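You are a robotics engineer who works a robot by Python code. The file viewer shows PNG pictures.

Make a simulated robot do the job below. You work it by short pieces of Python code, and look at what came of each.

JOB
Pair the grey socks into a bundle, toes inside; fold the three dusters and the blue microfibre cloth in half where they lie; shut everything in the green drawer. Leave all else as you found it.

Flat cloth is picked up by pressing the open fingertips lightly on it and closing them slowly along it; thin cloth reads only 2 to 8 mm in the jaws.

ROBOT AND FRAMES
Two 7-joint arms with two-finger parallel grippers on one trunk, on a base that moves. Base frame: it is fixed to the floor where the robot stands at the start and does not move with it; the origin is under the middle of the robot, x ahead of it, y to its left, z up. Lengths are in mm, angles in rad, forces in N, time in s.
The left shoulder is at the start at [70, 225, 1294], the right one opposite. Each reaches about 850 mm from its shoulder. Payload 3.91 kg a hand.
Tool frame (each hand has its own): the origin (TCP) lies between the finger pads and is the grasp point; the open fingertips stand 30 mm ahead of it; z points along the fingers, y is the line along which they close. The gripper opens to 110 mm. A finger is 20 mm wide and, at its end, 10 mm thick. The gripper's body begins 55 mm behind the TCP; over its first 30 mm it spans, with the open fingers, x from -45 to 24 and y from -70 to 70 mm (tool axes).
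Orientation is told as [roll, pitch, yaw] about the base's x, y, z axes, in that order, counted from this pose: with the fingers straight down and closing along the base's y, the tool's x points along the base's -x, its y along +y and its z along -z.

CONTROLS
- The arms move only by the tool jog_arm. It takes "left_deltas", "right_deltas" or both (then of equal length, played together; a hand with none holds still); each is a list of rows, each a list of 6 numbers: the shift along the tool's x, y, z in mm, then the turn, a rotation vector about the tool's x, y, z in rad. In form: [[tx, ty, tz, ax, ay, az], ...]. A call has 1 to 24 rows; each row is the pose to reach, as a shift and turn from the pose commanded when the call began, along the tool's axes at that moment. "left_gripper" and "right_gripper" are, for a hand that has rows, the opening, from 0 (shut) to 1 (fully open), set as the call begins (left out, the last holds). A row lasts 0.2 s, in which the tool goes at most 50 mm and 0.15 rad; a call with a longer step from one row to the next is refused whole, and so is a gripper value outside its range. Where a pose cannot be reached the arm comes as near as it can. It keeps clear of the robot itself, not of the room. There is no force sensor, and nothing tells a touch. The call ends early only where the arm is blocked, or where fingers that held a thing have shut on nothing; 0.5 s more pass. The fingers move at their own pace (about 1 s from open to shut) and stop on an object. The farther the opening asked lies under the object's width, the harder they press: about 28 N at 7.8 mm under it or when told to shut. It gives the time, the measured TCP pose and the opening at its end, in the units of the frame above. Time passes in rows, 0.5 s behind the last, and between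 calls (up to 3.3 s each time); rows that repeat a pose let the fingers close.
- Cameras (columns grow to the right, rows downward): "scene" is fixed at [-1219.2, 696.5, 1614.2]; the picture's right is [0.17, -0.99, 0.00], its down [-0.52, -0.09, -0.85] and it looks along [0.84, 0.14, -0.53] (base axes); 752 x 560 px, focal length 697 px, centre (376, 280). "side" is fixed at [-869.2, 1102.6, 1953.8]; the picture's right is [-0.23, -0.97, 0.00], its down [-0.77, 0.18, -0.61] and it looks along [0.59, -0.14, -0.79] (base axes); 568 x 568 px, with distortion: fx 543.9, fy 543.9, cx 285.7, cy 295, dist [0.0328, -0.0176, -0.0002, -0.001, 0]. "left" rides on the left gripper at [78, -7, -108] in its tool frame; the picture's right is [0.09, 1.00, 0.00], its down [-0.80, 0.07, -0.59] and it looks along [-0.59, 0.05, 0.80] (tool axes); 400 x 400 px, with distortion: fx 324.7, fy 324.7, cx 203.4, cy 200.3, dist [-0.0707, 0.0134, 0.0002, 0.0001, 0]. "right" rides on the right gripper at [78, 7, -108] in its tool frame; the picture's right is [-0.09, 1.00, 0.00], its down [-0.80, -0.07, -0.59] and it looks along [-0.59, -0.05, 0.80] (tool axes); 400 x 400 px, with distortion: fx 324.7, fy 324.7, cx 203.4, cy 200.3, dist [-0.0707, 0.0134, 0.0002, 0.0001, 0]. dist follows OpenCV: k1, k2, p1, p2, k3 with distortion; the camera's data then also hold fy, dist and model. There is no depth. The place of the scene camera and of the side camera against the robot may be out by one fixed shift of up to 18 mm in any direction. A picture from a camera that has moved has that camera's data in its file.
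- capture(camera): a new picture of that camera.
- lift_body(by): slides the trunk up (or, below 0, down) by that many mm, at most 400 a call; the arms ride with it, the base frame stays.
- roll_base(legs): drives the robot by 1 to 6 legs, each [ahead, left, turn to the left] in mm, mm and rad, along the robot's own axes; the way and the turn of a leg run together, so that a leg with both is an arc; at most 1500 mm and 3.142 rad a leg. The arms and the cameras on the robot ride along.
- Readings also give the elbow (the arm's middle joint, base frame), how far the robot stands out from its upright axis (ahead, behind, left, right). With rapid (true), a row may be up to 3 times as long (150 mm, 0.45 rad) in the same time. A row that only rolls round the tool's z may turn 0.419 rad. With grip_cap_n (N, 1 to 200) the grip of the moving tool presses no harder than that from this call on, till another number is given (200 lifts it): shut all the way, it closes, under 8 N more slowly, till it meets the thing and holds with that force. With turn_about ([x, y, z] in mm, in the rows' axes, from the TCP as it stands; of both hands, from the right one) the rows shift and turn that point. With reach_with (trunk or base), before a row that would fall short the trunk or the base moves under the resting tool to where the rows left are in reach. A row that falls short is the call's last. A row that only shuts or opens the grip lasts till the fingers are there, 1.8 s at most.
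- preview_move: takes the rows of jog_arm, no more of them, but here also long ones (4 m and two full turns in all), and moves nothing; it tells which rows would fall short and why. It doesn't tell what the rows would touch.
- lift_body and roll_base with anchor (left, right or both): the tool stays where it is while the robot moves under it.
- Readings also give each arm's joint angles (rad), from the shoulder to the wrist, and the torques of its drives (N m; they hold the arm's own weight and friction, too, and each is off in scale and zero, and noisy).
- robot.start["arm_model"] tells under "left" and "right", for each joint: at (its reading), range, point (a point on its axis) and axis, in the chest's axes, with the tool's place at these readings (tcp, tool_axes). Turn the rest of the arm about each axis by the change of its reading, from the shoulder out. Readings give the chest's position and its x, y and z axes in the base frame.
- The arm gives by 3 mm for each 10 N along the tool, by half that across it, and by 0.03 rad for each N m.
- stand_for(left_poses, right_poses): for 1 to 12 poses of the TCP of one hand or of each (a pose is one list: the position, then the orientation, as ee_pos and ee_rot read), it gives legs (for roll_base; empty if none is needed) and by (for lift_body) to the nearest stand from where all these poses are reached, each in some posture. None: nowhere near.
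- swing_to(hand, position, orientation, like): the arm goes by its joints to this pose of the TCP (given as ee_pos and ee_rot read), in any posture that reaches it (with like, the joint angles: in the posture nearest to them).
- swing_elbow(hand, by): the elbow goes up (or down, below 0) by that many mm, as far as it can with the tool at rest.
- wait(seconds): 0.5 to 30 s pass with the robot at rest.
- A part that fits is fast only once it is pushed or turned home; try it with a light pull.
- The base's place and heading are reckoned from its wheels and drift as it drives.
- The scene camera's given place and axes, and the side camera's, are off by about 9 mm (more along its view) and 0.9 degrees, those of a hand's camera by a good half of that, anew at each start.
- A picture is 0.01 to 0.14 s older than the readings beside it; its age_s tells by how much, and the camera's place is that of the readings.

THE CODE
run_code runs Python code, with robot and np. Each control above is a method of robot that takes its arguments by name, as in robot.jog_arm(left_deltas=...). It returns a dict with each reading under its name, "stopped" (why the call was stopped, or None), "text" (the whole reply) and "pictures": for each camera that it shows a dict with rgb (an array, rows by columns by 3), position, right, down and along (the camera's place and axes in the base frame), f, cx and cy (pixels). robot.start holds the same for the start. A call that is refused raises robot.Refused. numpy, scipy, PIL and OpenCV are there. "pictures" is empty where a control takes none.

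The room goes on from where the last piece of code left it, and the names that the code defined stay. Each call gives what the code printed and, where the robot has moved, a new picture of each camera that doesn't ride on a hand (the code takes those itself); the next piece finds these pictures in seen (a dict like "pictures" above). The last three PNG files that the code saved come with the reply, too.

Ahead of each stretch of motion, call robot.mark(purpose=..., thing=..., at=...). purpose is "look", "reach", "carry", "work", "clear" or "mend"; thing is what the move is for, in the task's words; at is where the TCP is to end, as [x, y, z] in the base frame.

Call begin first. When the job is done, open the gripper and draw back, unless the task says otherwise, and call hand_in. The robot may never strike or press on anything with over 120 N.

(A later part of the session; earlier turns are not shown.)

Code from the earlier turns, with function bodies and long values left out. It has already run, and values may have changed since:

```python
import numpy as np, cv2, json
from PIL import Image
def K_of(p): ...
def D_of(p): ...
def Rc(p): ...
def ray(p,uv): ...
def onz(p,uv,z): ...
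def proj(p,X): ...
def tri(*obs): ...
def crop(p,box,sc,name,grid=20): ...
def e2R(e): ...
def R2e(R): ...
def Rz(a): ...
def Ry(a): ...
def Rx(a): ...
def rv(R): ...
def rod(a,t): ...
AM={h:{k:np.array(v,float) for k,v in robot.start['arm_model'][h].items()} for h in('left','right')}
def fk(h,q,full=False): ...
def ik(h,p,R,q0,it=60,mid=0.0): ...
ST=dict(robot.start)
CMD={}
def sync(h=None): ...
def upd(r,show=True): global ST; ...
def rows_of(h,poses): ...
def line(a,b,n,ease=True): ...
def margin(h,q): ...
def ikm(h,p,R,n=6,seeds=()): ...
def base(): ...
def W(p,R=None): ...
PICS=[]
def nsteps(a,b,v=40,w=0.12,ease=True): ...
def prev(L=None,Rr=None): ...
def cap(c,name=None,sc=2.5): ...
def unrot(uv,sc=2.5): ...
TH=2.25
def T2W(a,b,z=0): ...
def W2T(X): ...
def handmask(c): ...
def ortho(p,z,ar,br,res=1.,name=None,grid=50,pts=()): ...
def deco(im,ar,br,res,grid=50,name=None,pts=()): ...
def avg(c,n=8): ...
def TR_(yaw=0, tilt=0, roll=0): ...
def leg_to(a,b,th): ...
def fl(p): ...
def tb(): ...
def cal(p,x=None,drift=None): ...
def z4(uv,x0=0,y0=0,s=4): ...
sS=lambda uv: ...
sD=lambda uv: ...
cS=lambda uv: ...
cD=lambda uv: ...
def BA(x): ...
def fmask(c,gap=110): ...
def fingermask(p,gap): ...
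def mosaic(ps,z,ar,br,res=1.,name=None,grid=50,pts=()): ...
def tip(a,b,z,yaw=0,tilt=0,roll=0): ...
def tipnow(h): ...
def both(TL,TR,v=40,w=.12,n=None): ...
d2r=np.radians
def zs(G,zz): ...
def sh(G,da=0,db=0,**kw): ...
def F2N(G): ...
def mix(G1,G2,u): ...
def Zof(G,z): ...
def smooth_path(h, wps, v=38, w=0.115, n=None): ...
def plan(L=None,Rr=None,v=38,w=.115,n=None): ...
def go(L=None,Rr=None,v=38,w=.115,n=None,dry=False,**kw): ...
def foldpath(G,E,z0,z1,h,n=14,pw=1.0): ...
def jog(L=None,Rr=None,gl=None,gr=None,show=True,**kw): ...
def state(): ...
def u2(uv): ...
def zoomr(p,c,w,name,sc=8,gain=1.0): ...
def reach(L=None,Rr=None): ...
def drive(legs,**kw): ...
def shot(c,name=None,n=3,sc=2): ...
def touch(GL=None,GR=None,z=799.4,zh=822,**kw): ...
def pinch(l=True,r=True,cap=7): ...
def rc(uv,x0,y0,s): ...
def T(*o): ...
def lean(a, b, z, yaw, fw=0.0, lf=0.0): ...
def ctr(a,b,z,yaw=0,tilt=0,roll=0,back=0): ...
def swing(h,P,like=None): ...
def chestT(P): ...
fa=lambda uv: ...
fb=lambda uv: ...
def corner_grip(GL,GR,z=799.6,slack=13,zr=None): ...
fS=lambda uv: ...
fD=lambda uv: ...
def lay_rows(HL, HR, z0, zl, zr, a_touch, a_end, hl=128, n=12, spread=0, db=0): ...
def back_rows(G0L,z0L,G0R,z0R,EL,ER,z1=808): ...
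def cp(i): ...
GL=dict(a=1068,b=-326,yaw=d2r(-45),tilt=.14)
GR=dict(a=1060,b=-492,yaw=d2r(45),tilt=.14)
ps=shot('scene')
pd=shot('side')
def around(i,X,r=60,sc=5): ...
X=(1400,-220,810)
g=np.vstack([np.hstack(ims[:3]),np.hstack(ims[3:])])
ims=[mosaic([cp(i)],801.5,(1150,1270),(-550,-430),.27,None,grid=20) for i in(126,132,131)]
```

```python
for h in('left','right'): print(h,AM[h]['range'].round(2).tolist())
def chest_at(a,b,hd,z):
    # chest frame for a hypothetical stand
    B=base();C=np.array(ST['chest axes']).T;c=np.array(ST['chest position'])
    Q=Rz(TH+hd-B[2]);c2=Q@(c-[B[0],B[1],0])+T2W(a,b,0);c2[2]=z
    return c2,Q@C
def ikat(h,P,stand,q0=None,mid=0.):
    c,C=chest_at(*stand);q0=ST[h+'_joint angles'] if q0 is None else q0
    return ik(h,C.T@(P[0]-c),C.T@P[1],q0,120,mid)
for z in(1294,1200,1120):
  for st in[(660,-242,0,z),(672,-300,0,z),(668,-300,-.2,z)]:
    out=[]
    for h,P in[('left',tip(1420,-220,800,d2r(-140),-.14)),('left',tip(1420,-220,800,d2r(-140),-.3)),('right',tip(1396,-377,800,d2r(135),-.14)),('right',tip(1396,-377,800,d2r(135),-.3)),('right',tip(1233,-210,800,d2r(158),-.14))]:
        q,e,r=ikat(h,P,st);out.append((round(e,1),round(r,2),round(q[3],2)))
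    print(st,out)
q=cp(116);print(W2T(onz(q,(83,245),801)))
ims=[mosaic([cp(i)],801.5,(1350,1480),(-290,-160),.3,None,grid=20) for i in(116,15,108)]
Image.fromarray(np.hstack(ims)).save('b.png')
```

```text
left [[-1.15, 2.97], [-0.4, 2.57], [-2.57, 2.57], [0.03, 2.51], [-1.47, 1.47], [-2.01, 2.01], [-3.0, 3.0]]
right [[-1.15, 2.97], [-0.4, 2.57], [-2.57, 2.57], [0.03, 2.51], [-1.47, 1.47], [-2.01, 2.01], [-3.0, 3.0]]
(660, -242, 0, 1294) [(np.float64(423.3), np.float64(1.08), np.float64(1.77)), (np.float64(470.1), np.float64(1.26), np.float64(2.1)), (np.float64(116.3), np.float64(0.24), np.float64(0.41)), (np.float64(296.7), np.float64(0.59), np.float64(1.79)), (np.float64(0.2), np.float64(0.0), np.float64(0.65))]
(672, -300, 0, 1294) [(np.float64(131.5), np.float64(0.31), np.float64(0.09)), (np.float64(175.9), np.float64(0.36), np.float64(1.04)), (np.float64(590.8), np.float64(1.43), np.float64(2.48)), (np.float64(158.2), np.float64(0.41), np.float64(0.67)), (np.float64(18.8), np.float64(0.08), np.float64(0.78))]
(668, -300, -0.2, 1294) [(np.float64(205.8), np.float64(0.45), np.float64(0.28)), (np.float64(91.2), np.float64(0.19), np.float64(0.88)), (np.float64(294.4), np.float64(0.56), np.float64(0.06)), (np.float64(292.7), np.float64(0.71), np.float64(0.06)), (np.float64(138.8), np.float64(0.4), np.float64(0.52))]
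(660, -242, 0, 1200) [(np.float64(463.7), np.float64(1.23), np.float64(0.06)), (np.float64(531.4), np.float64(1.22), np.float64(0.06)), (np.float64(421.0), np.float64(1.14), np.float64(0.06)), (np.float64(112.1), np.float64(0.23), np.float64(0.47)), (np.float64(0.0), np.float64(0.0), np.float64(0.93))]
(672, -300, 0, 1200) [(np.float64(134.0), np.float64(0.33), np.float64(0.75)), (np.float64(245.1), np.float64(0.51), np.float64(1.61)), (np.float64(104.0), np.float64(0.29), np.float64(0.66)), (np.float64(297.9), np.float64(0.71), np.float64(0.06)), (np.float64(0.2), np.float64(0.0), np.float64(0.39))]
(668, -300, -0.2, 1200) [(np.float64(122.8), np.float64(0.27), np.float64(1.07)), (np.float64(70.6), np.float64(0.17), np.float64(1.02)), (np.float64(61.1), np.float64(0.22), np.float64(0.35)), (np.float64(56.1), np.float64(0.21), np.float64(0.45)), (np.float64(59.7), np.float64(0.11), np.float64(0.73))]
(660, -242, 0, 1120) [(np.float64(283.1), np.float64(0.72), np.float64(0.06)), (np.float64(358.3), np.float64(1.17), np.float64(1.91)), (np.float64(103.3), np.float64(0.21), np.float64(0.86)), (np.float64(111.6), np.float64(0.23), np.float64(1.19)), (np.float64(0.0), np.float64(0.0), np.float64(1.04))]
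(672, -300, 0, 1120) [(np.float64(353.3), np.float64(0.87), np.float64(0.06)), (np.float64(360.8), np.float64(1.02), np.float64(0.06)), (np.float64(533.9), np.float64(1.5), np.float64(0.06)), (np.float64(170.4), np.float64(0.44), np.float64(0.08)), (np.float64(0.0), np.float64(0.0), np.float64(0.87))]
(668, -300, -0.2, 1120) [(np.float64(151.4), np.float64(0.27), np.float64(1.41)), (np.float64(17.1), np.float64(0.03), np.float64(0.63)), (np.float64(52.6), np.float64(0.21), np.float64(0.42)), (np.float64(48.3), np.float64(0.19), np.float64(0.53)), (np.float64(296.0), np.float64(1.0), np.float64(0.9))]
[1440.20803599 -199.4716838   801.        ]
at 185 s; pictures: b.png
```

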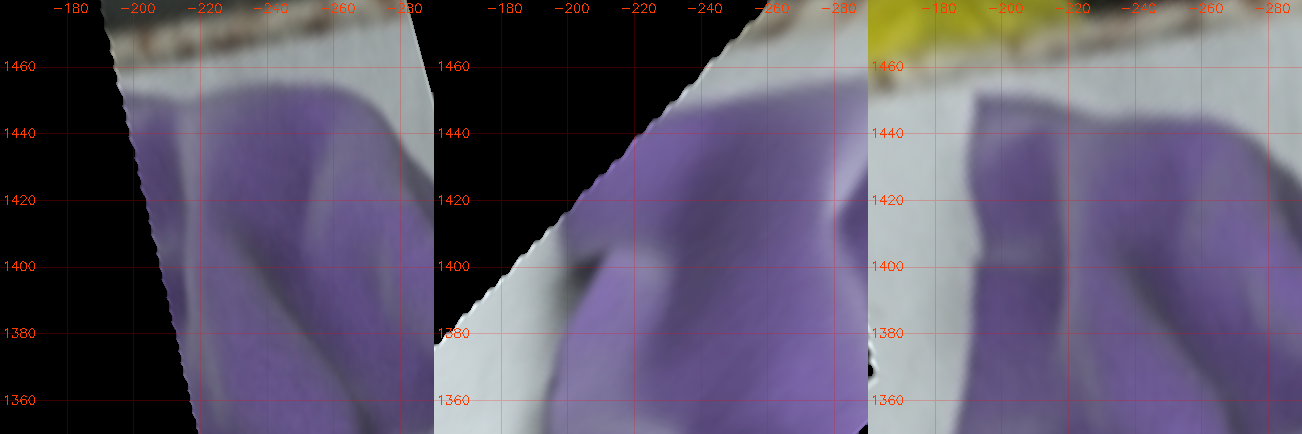

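```python
GL0,GR0=GL,GR
GL=dict(a=1205,b=-305,yaw=d2r(-135),tilt=.14);GR=dict(a=1210,b=-485.5,yaw=d2r(112),tilt=.14)
robot.mark(purpose='reach',thing='pink duster (far corners)',at=Zof(GR,850)[0].round().tolist())
ok=go([Zof(sh(mix(GL0,GL,.4),0,20),885),Zof(GL,880)],[Zof(sh(mix(GR0,GR,.4),0,-12),882),Zof(mix(GR0,GR,.85),872),Zof(GR,848)],gr=36/110,grip_cap_n=200)
if ok:
    pl=shot('left','l.png');pr=shot('right','r.png')
    mosaic([pr,pl],801.5,(1130,1280),(-550,-290),.25,'m.png',grid=20)
```

```text
t 189.4 stopped None base [ 660.4 -241.6] 0.003 chestz 1294.5
  left tip [1198.5 -312.9  881.3] low 879.8 gap 38.2 q [1.6, -0.23, -2.24, 0.84, -0.98, 0.58, 0.43] err [ 0.5 -0.9 -0.1] 0.005
  right tip [1207.  -476.2  849.5] low 848.0 gap 37.6 q [1.61, 0.58, -2.2, 1.26, -0.94, 0.34, 0.37] err [ 0.8 -0.   0.1] 0.006
pic 133 left
pic 134 right
at 189 s; pictures: scene, side, l.png, r.png, m.png
```

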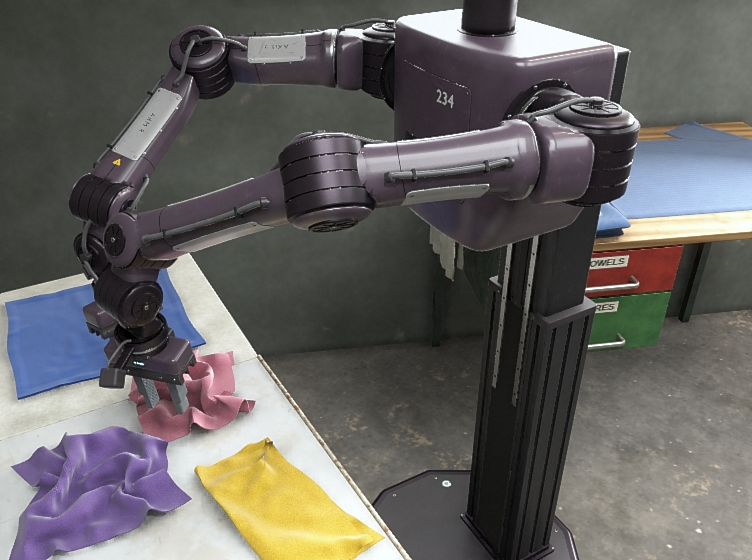

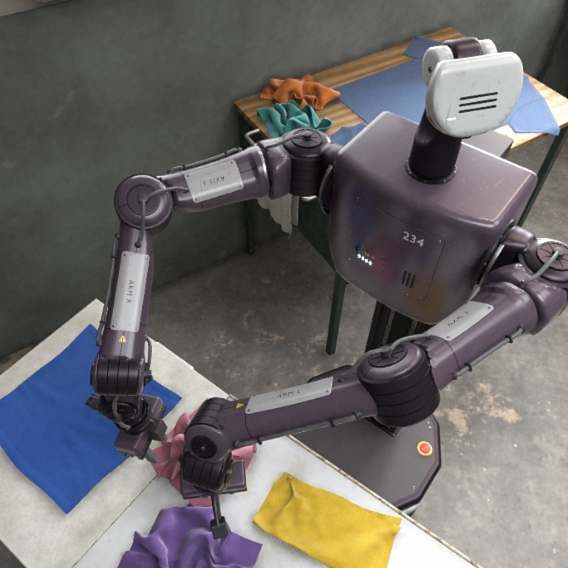

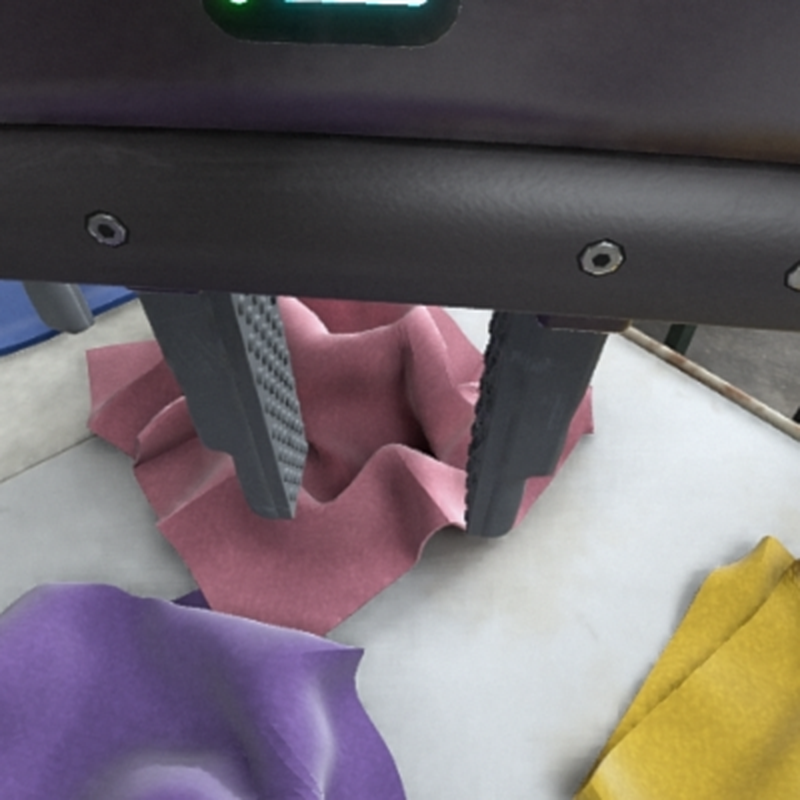

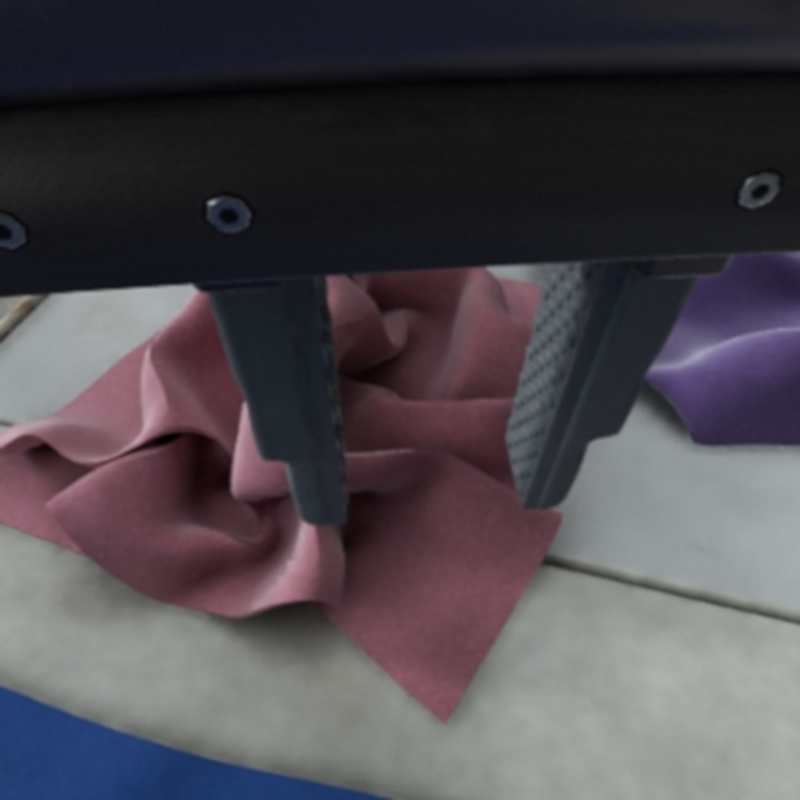

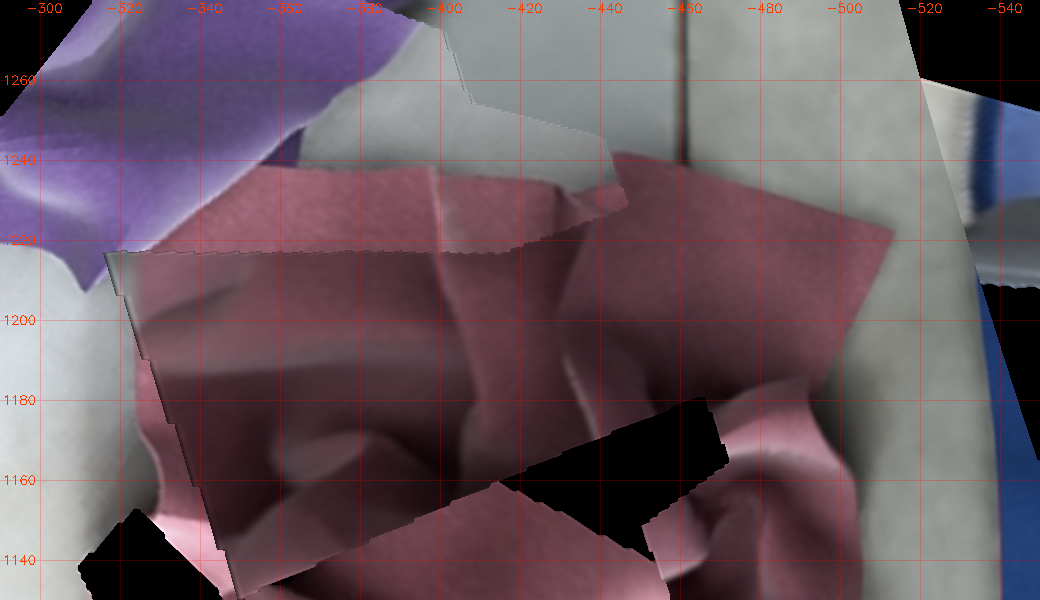

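```python
GR=dict(a=1210.7,b=-486.8,yaw=d2r(113),tilt=.14)
robot.mark(purpose='reach',thing='pink duster (far-right corner)',at=Zof(GR,799.6)[0].round().tolist())
B=[Zof(sh(GR,4,-2),835),Zof(sh(GR,8,-4),816),Zof(sh(GR,7,-3),806),Zof(sh(GR,1,0),804),Zof(GR,801.6),Zof(GR,799.6)]
t=reach(None,B);print(t[:100])
if 'every' in t:
    jog(None,B);pinch(False,True)
    pr=shot('right','r.png')
```

```text
every row is in reach
t 191.2 stopped None base [ 660.4 -241.6] 0.003 chestz 1293.7
  left tip [1198.2 -312.7  881.4] low 879.9 gap 38.2 q [1.6, -0.23, -2.24, 0.84, -0.98, 0.58, 0.43] err [ 0.2 -0.8 -0. ] 0.005
  right tip [1207.6 -477.9  803.2] low 801.7 gap 35.4 q [1.48, 0.53, -2.16, 1.13, -0.9, 0.32, 0.3] err [ 0.9 -0.3  2.2] 0.004
t 193.8 stopped None base [ 660.4 -241.6] 0.003 chestz 1293.7
  left tip [1198.2 -312.7  881.5] low 880.0 gap 38.2 q [1.6, -0.23, -2.24, 0.84, -0.98, 0.58, 0.43] err [ 0.2 -0.8  0.1] 0.005
  right tip [1207.5 -477.7  803.2] low 801.8 gap 2.2 q [1.48, 0.53, -2.16, 1.13, -0.9, 0.31, 0.3] err [0.6 0.1 2.2] 0.003
pic 135 right
at 194 s; pictures: scene, side, r.png
```

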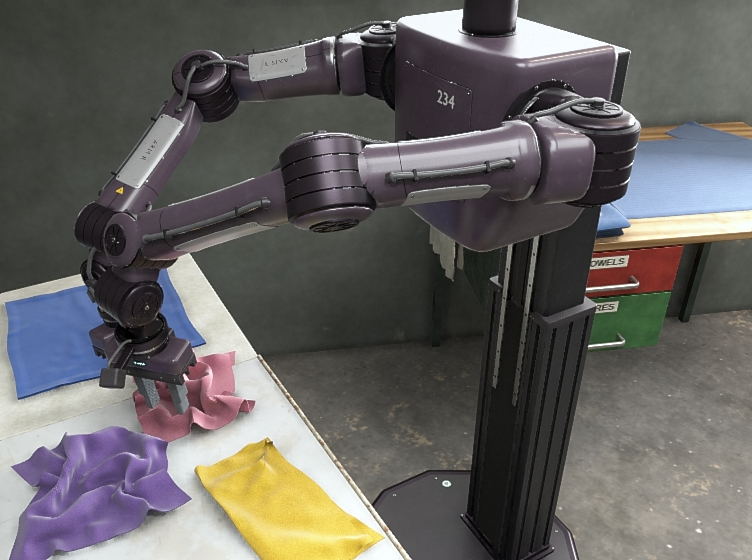

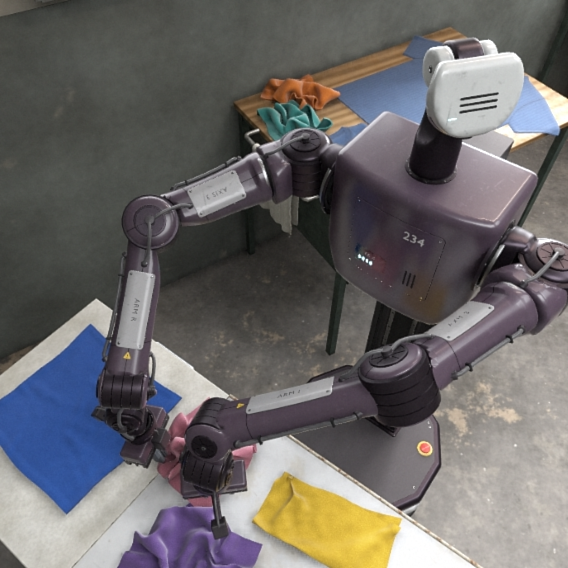

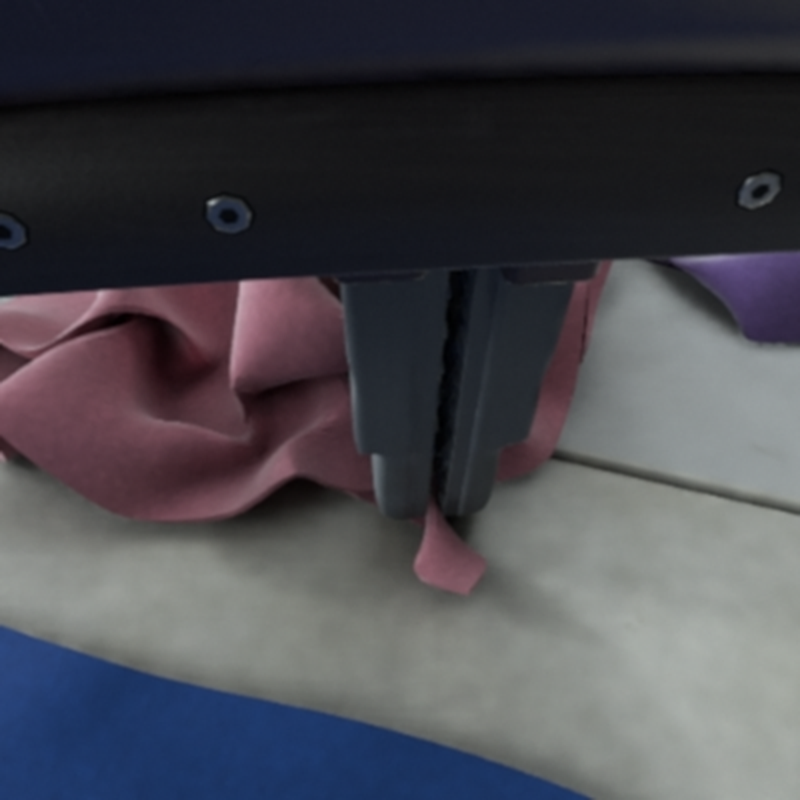

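```python
for G in[dict(a=1215,b=-394,yaw=d2r(-135),tilt=.14),dict(a=1205,b=-394,yaw=d2r(-150),tilt=.14),dict(a=1205,b=-394,yaw=d2r(-135),tilt=-.14),dict(a=1180,b=-300,yaw=d2r(-135),tilt=.2)]:
    print(G,reach([Zof(G,860),Zof(G,800)]))
print(ST.keys());print([ (k,ST[k]) for k in ST if 'stand' in k or 'out' in k])
```

```text
{'a': 1215, 'b': -394, 'yaw': np.float64(-2.356194490192345), 'tilt': 0.14} left hand would fall short: row 1, 2 (row 1: the arm would meet the robot's body; short by 63.0 mm and 0.0 rad; no clear posture reaches the last pose from here; it does with the base 71.0 mm ahead and -71.0 to the left; it does with the tool turned by [0.524, -0.052, 0.07] rad about the base axes; with reach_with the robot looks for a place from which the rows are in reach)
{'a': 1205, 'b': -394, 'yaw': np.float64(-2.6179938779914944), 'tilt': 0.14} left hand would fall short: row 1, 2 (row 1: the arm would meet the robot's body; short by 62.0 mm and 0.175 rad; no clear posture reaches the last pose from here; it does with the base 71.0 mm ahead and -71.0 to the left; it does with the tool turned by [0.471, 0.209, 0.052] rad about the base axes; with reach_with the robot looks for a place from which the rows are in reach)
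{'a': 1205, 'b': -394, 'yaw': np.float64(-2.356194490192345), 'tilt': -0.14} left hand would fall short: row 1, 2 (row 1: the arm would meet the robot's body; short by 59.0 mm and 0.192 rad; no clear posture reaches the last pose from here; it does with the base 0.0 mm ahead and -100.0 to the left; it does with the tool turned by [0.524, -0.052, -0.07] rad about the base axes; with reach_with the robot looks for a place from which the rows are in reach)
{'a': 1180, 'b': -300, 'yaw': np.float64(-2.356194490192345), 'tilt': 0.2} every row is in reach
dict_keys(['stopped', 'text', 'time', 'left_ee_pos', 'left_ee_rot', 'left_finger_gap', 'left_joint angles', 'left_joint torques', 'left_elbow', 'right_ee_pos', 'right_ee_rot', 'right_finger_gap', 'right_joint angles', 'right_joint torques', 'right_elbow', "right joints allow a turn about the tool's z of", 'trunk travel left (down, up)', 'robot x, y, heading', 'stands out', 'chest position', 'chest axes', 'pictures'])
[("right joints allow a turn about the tool's z of", [3.142, -3.491]), ('stands out', [630.0, 260.0, 290.0, 440.0])]
at 194 s; pictures: scene, side
```

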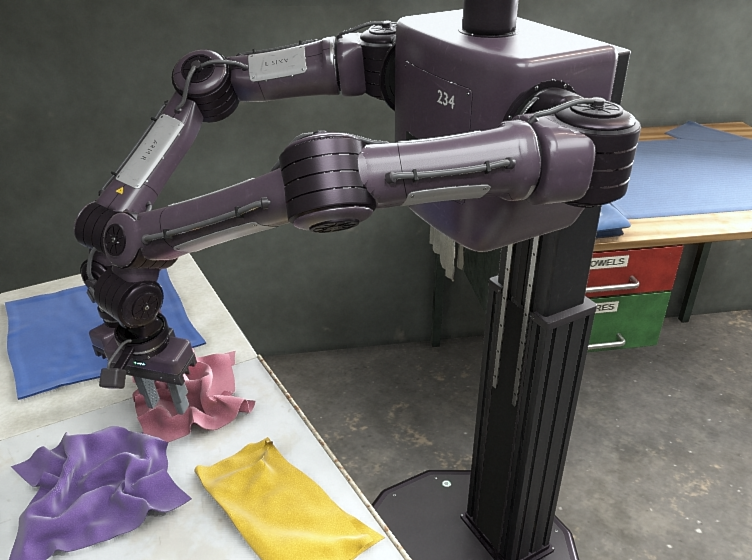

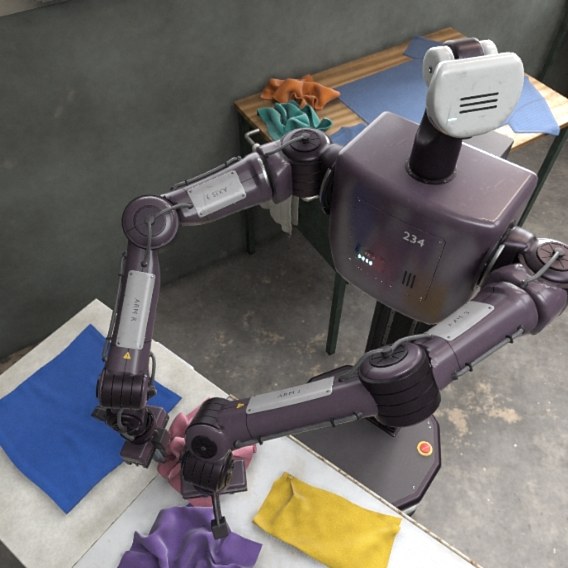

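```python
robot.mark(purpose='work',thing='pink duster (draw its far edge out straight)',at=Zof(sh(GR,-8,-120),858)[0].round().tolist())
GR=sh(GR,-8,0)
jog([Zof(sh(GL,0,10),880),Zof(sh(GL,0,20),880),Zof(sh(GL,0,25),880)],[Zof(sh(GR,7,0),812),Zof(sh(GR,3,0),838),Zof(GR,858)],grip_cap_n=20)
drive([leg_to(660,-362,TH)])
pl=shot('left','l.png');pr=shot('right','r.png')
mosaic([pl,pr],801.5,(1050,1300),(-620,-290),.33,'m.png',grid=20)
```

```text
t 194.9 stopped None base [ 660.4 -241.6] 0.003 chestz 1293.6
  left tip [1198.  -288.   881.6] low 880.2 gap 38.2 q [1.62, -0.14, -2.22, 0.94, -0.98, 0.53, 0.42] err [-0.  -1.   0.2] 0.005
  right tip [1198.8 -478.2  859.8] low 858.4 gap 2.2 q [1.6, 0.64, -2.12, 1.31, -1.01, 0.28, 0.33] err [-0.1 -0.5  0.4] 0.002
t 197.2 stopped None base [ 656.4 -359. ] 0.006 chestz 1293.6
  left tip [1197.3 -407.4  882.1] low 880.7 gap 38.2 q [1.62, -0.14, -2.22, 0.95, -0.98, 0.53, 0.42] err [ 0. -0.  0.] 0.0
  right tip [1197.4 -598.   859.3] low 857.9 gap 2.2 q [1.6, 0.63, -2.12, 1.31, -1.01, 0.28, 0.33] err [ 0. -0.  0.] 0.0
pic 136 left
pic 137 right
at 197 s; pictures: scene, side, l.png, r.png, m.png
```

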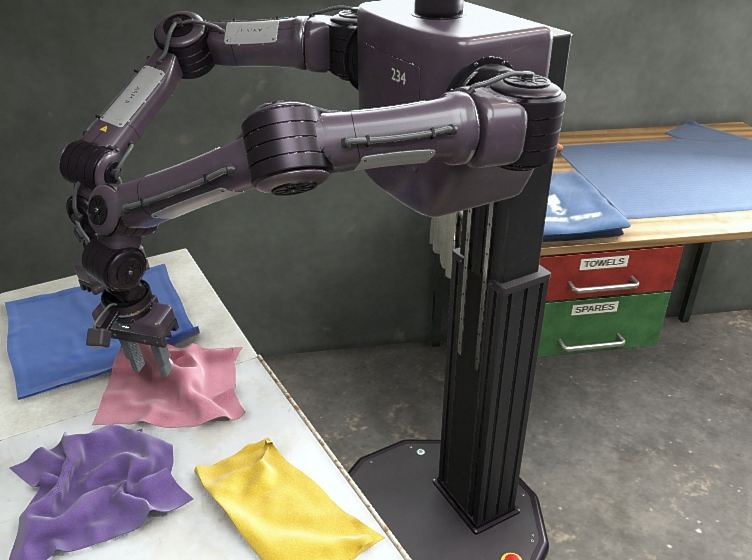

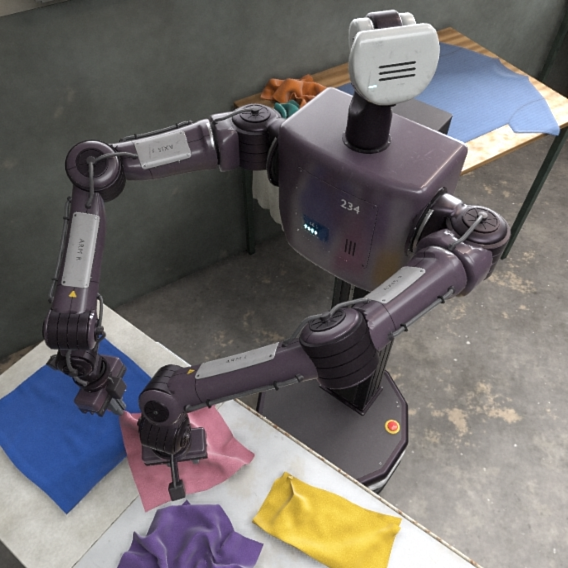

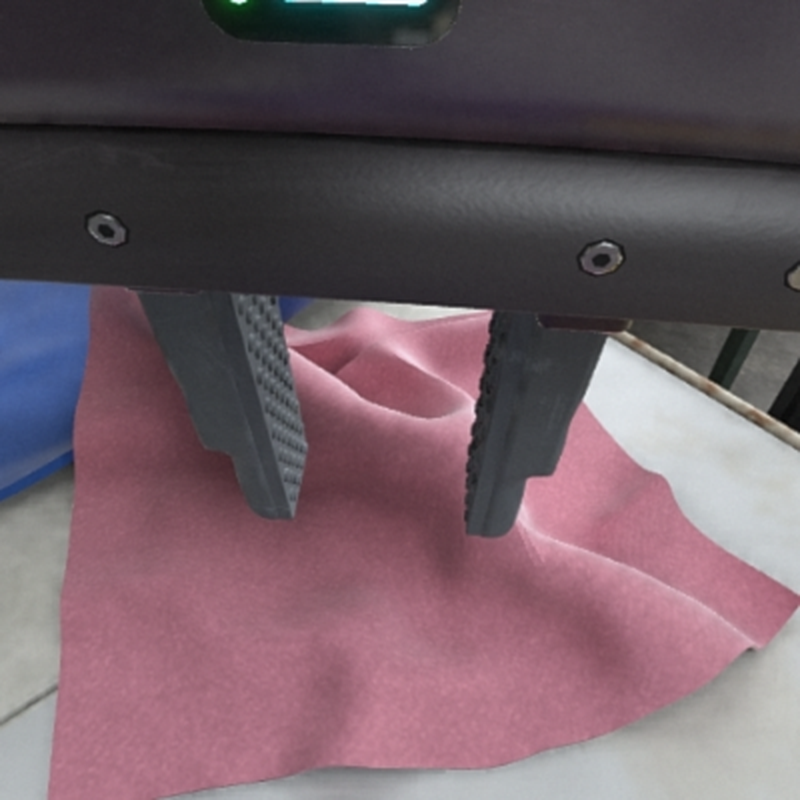

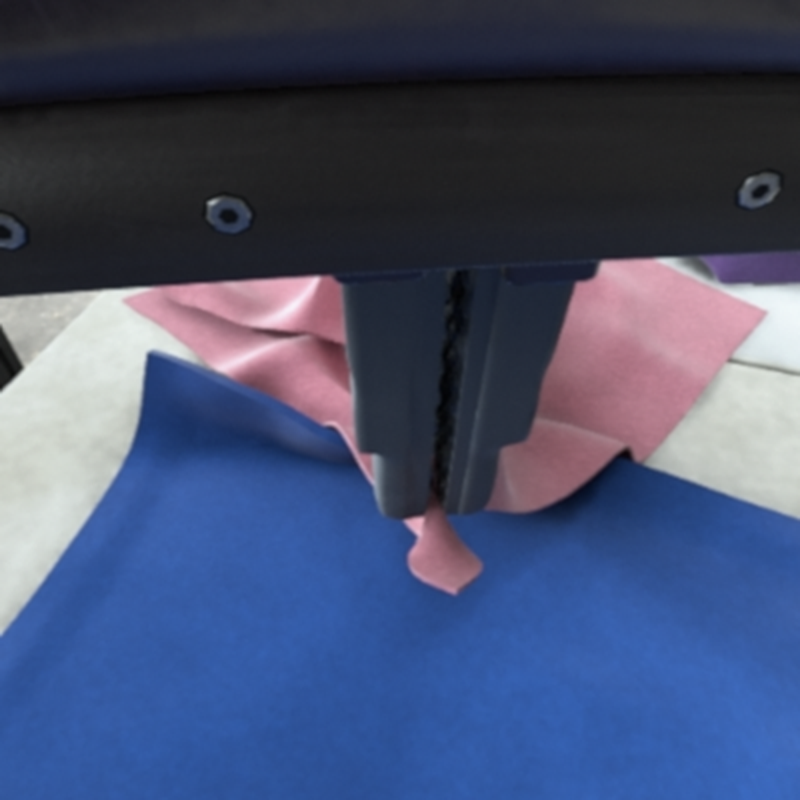

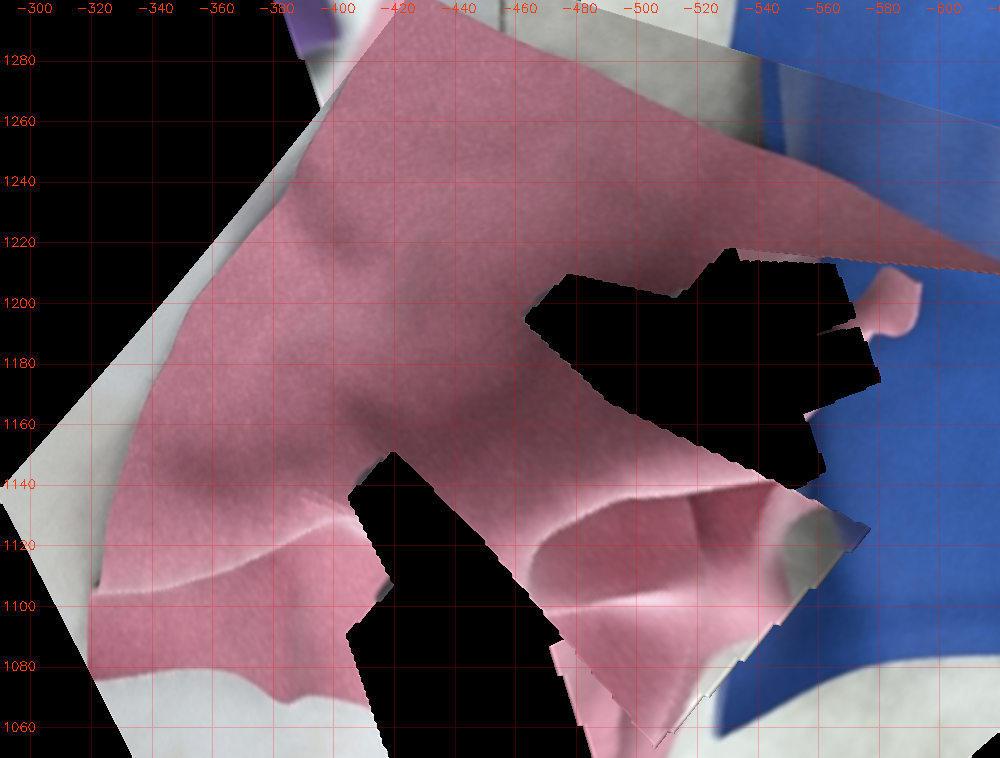

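```python
ps=shot('scene');pd=shot('side')
print(W2T(onz(pr,u2((767,312)),801.5)))
ims=[mosaic([p],801.5,(1220,1340),(-490,-370),.3,None,grid=20) for p in(pr,pl,pd,ps)]
Image.fromarray(np.hstack(ims)).save('b.png')
for G in[dict(a=1274,b=-431,yaw=d2r(-161),tilt=.14),dict(a=1266,b=-434,yaw=d2r(-161),tilt=-.14),dict(a=1266,b=-434,yaw=d2r(-161),tilt=-.25)]:
    print(G,reach([Zof(G,860),Zof(G,800)]))
```

```text
pic 138 scene
pic 139 side
[1307.53175481 -419.35272783  801.5       ]
{'a': 1274, 'b': -431, 'yaw': np.float64(-2.8099800957108707), 'tilt': 0.14} left hand would fall short: row 1, 2 (row 1: the arm would meet the robot's body; short by 43.0 mm and 0.262 rad; no clear posture reaches the last pose from here; it does with the base 100.0 mm ahead and 0.0 to the left; it does with the tool turned by [0.506, 0.122, 0.052] rad about the base axes; with reach_with the robot looks for a place from which the rows are in reach)
{'a': 1266, 'b': -434, 'yaw': np.float64(-2.8099800957108707), 'tilt': -0.14} left hand would fall short: row 1, 2 (row 1: the arm would meet the robot's body; short by 35.0 mm and 0.244 rad; the last pose is in reach with the trunk moved by -100.0 mm; with reach_with the robot looks for a place from which the rows are in reach)
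{'a': 1266, 'b': -434, 'yaw': np.float64(-2.8099800957108707), 'tilt': -0.25} left hand would fall short: row 1, 2 (row 1: the arm would meet the robot's body; short by 25.0 mm and 0.209 rad; the last pose is in reach with the trunk moved by -100.0 mm; with reach_with the robot looks for a place from which the rows are in reach)
at 197 s; pictures: scene, side, b.png
```

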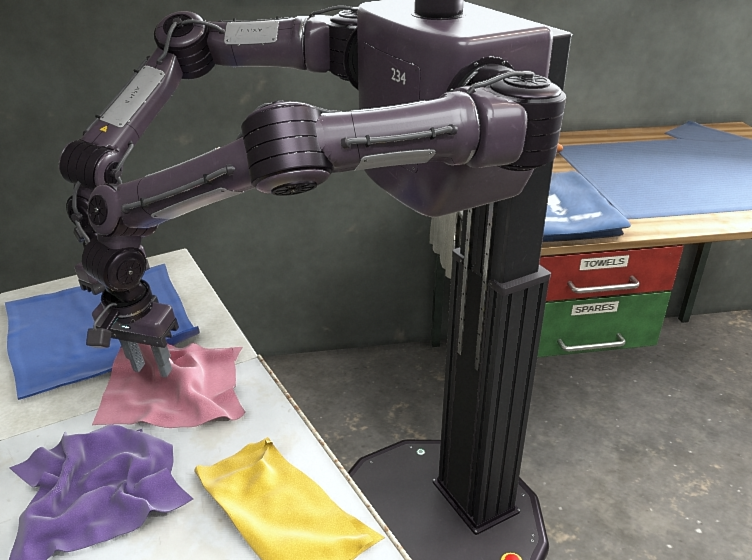

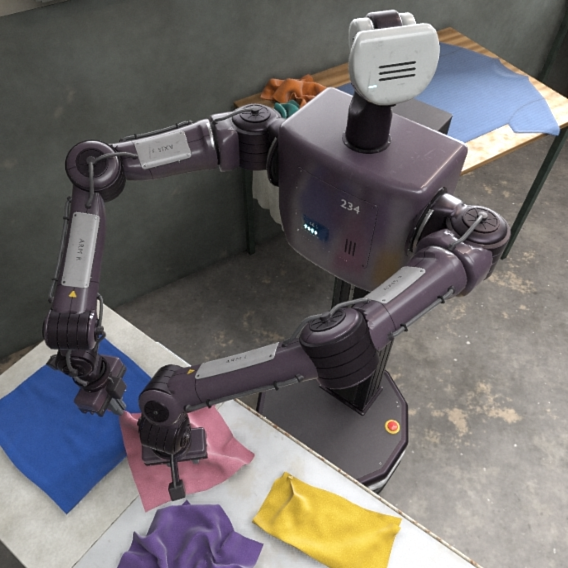

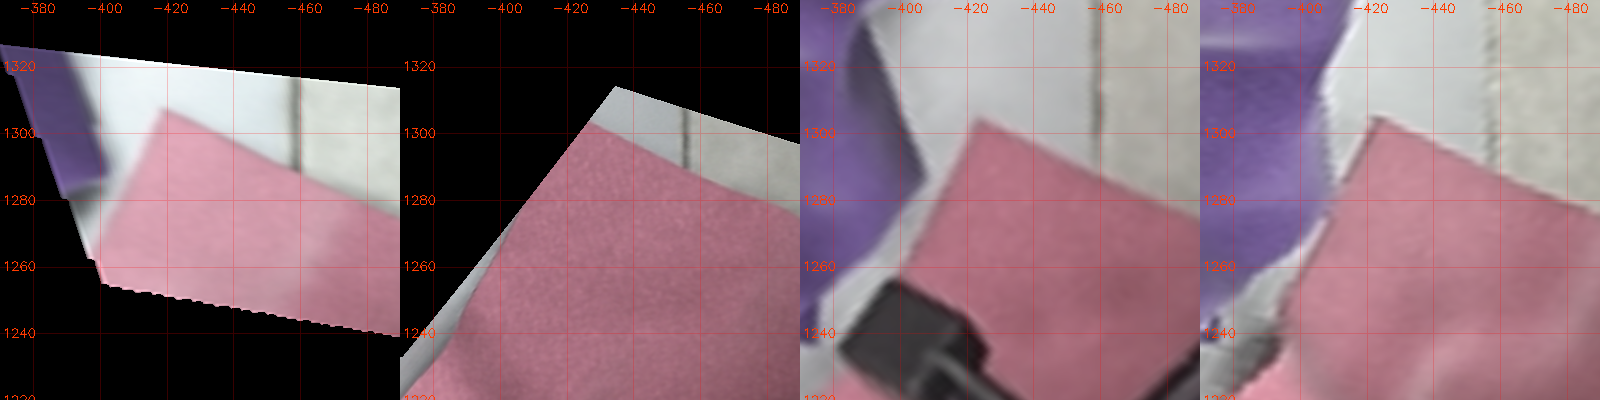

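```python
u=np.array([np.cos(d2r(-161)),np.sin(d2r(-161))]);c=np.array([1305,-420.])+43*u
GL=dict(a=c[0],b=c[1],yaw=d2r(-161),tilt=-.14);print(GL)
robot.mark(purpose='reach',thing='pink duster (far-left corner)',at=Zof(GL,799.6)[0].round().tolist())
r=robot.lift_body(by=-110,anchor='both');upd(r,False);sync();state()
print(reach([Zof(GL,860),Zof(GL,800)]))
```

```text
{'a': np.float64(1264.3427012492293), 'b': np.float64(-433.99943064165774), 'yaw': np.float64(-2.8099800957108707), 'tilt': -0.14}
t 199.8 stopped None base [ 656.3 -358.8] 0.006 chestz 1184.4
  left tip [1197.3 -407.3  882.9] low 881.4 gap 38.2 q [1.84, -0.08, -2.11, 1.09, -1.12, 0.62, 0.43] err [ 0. -0.  0.] 0.0
  right tip [1197.5 -597.8  859.8] low 858.4 gap 2.2 q [1.82, 0.71, -2.07, 1.45, -1.21, 0.36, 0.35] err [ 0. -0.  0.] 0.0
left hand would fall short: row 1, 2 (row 1: the arm would meet the robot's body; short by 12.0 mm and 0.087 rad; another posture of the arm reaches the last pose; with reach_with the robot looks for a place from which the rows are in reach)
at 200 s; pictures: scene, side
```

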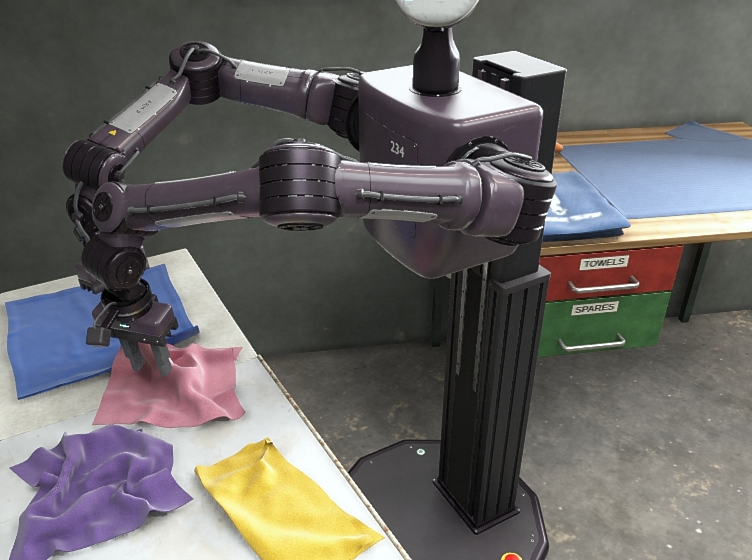

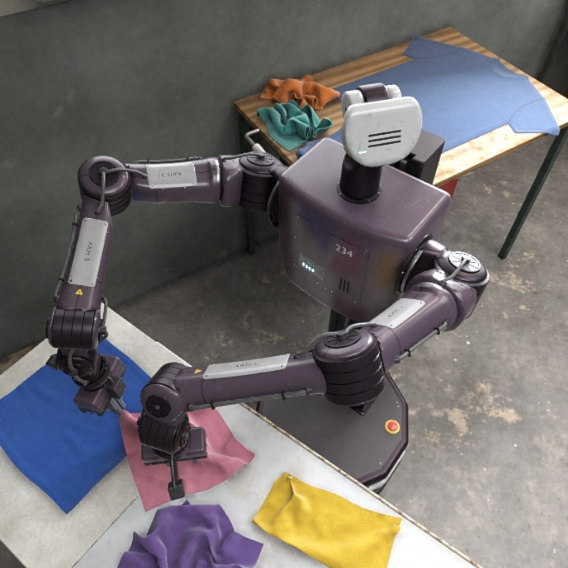

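```python
R0_=CMD['right']
for tl in(-.14,-.22,-.3):
  for yw in(-161,-150):
    G=sh(GL,tilt=tl,yaw=d2r(yw))
    A,_=plan([Zof(sh(G,-10,5),845),Zof(G,815),Zof(G,799.6)],None)
    print(tl,yw,len(A),reach(A)[:200])
A,_=plan([Zof(sh(GL,-10,5),845),Zof(GL,815),Zof(GL,799.6)],None)
B=line(R0_,(R0_[0]+T2W(-30,-40,30),R0_[1]),len(A),False)
print(reach(A,B)[:200])
```

```text
-0.14 -161 8 left hand would fall short: row 7, 8 (row 7: the arm would meet the robot's body; short by 22.0 mm and 0.0 rad; another posture of the arm reaches the last pose; with reach_with the robot looks for a 
-0.14 -150 7 left hand would fall short: row 5, 6, 7 (row 5: the arm would meet the robot's body; short by 8.0 mm and 0.035 rad; no clear posture reaches the last pose from here; it does with the base 100.0 mm ahe
-0.22 -161 9 left hand would fall short: row 8 (row 8: the arm would meet the robot's body; short by 6.0 mm and 0.0 rad; another posture of the arm reaches the last pose; with reach_with the robot looks for a plac
-0.22 -150 7 left hand would fall short: row 6, 7 (row 6: the arm would meet the robot's body; short by 29.0 mm and 0.017 rad; another posture of the arm reaches the last pose; with reach_with the robot looks for 
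-0.3 -161 9 every row is in reach
-0.3 -150 8 left hand would fall short: row 7 (row 7: the arm would meet the robot's body; short by 9.0 mm and 0.0 rad; another posture of the arm reaches the last pose; with reach_with the robot looks for a plac
left hand would fall short: row 7, 8 (row 7: the arm would meet the robot's body; short by 22.0 mm and 0.0 rad; another posture of the arm reaches the last pose; with reach_with the robot looks for a
at 200 s; pictures: scene, side
```

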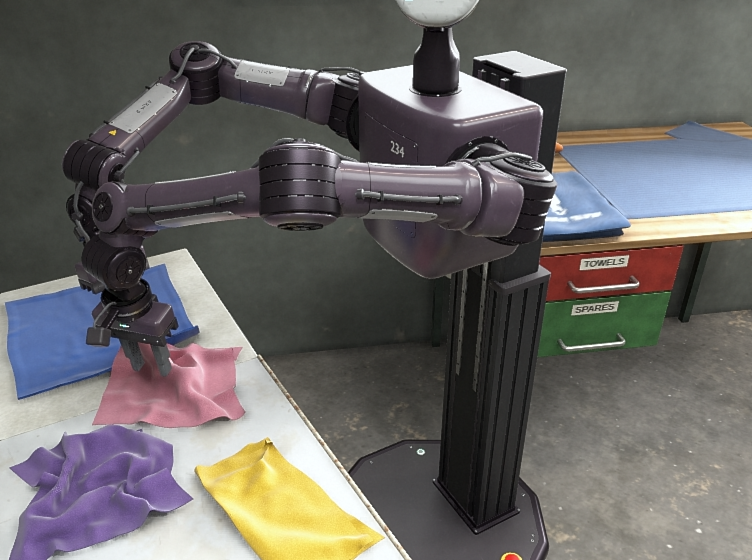

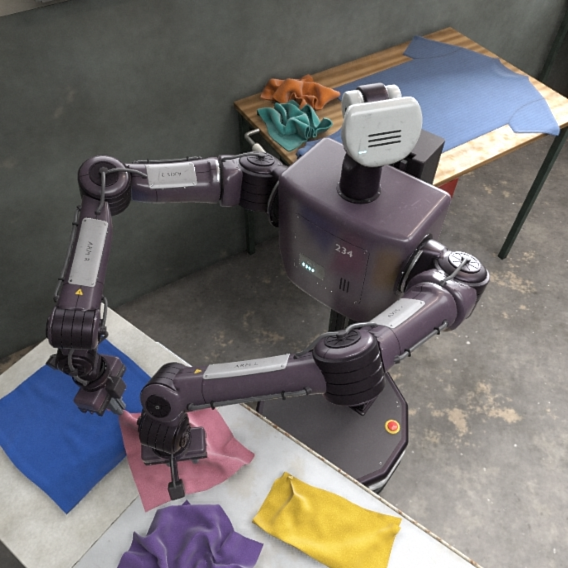

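```python
c=np.array([1306,-420.])+41*u
GL=dict(a=c[0],b=c[1],yaw=d2r(-161),tilt=-.32)
A,_=plan([Zof(sh(GL,-10,5),845),Zof(GL,820),Zof(GL,807)],None)
A+=[Zof(GL,802),Zof(GL,799.6)]
R1=(R0_[0]+T2W(3,10,-3),R0_[1]);B=line(R0_,R1,len(A),False)
t=reach(A,B);print(len(A),t[:200])
if 'every' in t:
    jog(A,B)
    pl=shot('left','l.png')
```

```text
11 every row is in reach
t 202.1 stopped None base [ 656.3 -358.8] 0.006 chestz 1184.3
  left tip [1277.  -430.3  804.8] low 801.5 gap 38.2 q [1.56, -0.35, -2.14, 0.67, -1.14, 0.11, -0.12] err [ 0.7 -0.   2. ] 0.006
  right tip [1200.  -587.1  857.1] low 855.7 gap 2.2 q [1.81, 0.68, -2.06, 1.44, -1.2, 0.35, 0.37] err [-0.5  0.7  0.3] 0.002
pic 140 left
at 202 s; pictures: scene, side, l.png
```

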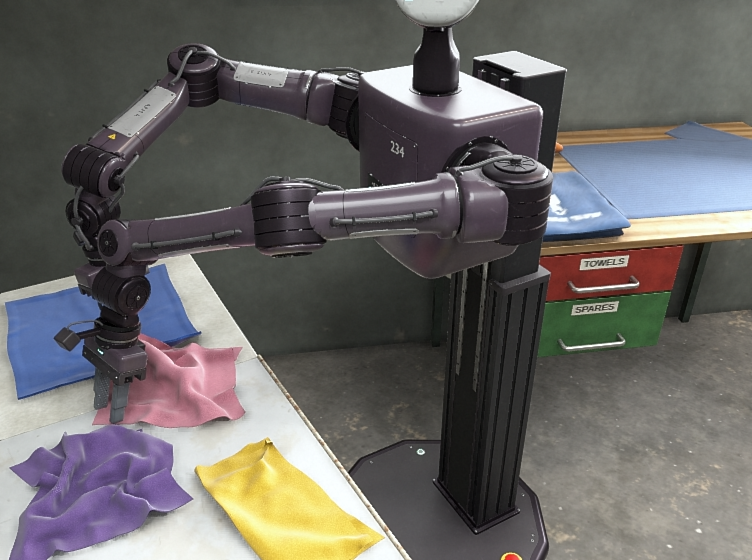

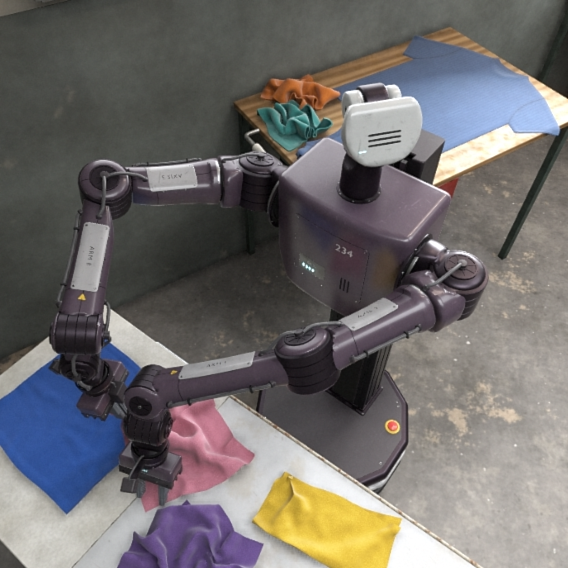

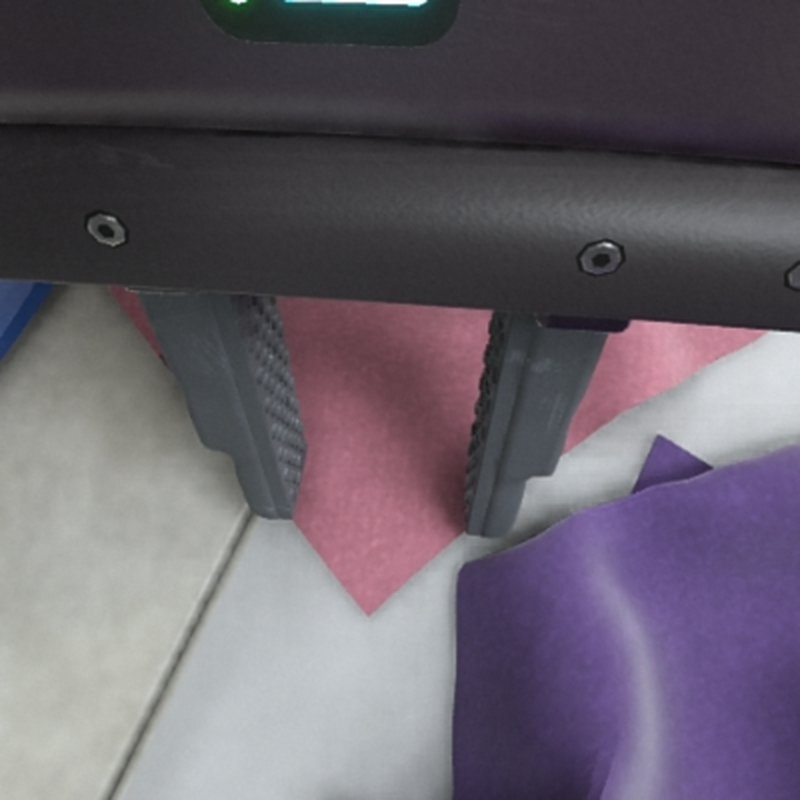

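```python
pinch(True,False)
def C(a,b,z,yaw,tilt): return ctr(a,b,z,d2r(yaw),tilt)
if ST['left_finger_gap']>1:
    robot.mark(purpose='work',thing='pink duster (lift by two corners to fold it)',at=C(1175,-305,1085,-135,-.15)[0].round().tolist())
    A=[C(1270,-427,830,-160,-.32),C(1245,-395,880,-153,-.28),C(1205,-335,960,-142,-.2),C(1175,-305,1085,-135,-.15)]
    B=[C(1200,-582,875,113,.14),C(1195,-563,905,118,.14),C(1187,-513,970,128,.14),C(1175,-488,1085,135,.14)]
    A,B=plan(A,B,v=36)
    d=[np.linalg.norm((x[0]+30*x[1][:,2])-(y[0]+30*y[1][:,2])) for x,y in zip(A,B)];print(len(A),np.round(d))
    print(reach(A,B))
```

```text
t 205.7 stopped None base [ 656.3 -358.8] 0.006 chestz 1184.1
  left tip [1277.  -431.1  804.7] low 801.6 gap 2.8 q [1.56, -0.36, -2.14, 0.65, -1.14, 0.12, -0.13] err [ 0.8 -0.9  2. ] 0.005
  right tip [1200.4 -587.6  856.7] low 855.3 gap 2.2 q [1.81, 0.68, -2.06, 1.43, -1.2, 0.36, 0.37] err [-0.1  0.3 -0.1] 0.002
12 [178. 174. 173. 170. 170. 170. 178. 178. 179. 181. 182. 183.]
every row is in reach
at 206 s; pictures: scene, side
```

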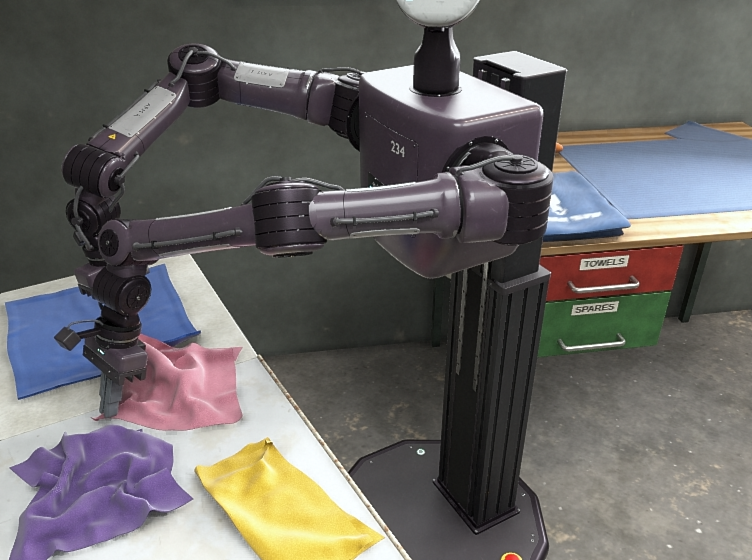

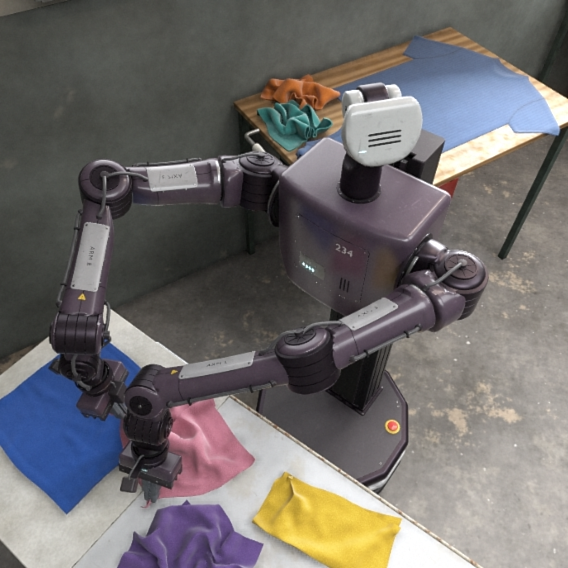

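```python
jog(A,B,grip_cap_n=20)
pl=shot('left','l.png');pr=shot('right','r.png');ps=shot('scene');pd=shot('side')
```

```text
t 209.1 stopped None base [ 656.3 -358.8] 0.006 chestz 1183.4
  left tip [1174.5 -305.4 1084.9] low 1083.4 gap 2.6 q [2.44, 0.1, -2.17, 1.5, -1.26, 0.76, 0.45] err [-0.5 -0.3 -0.1] 0.004
  right tip [1173.8 -487.5 1085.2] low 1083.8 gap 2.2 q [2.41, 0.33, -2.27, 1.46, -1.29, 0.95, 0.2] err [-1.2  0.5  0.2] 0.0
pic 141 left
pic 142 right
pic 143 scene
pic 144 side
at 212 s; pictures: scene, side, l.png, r.png
```

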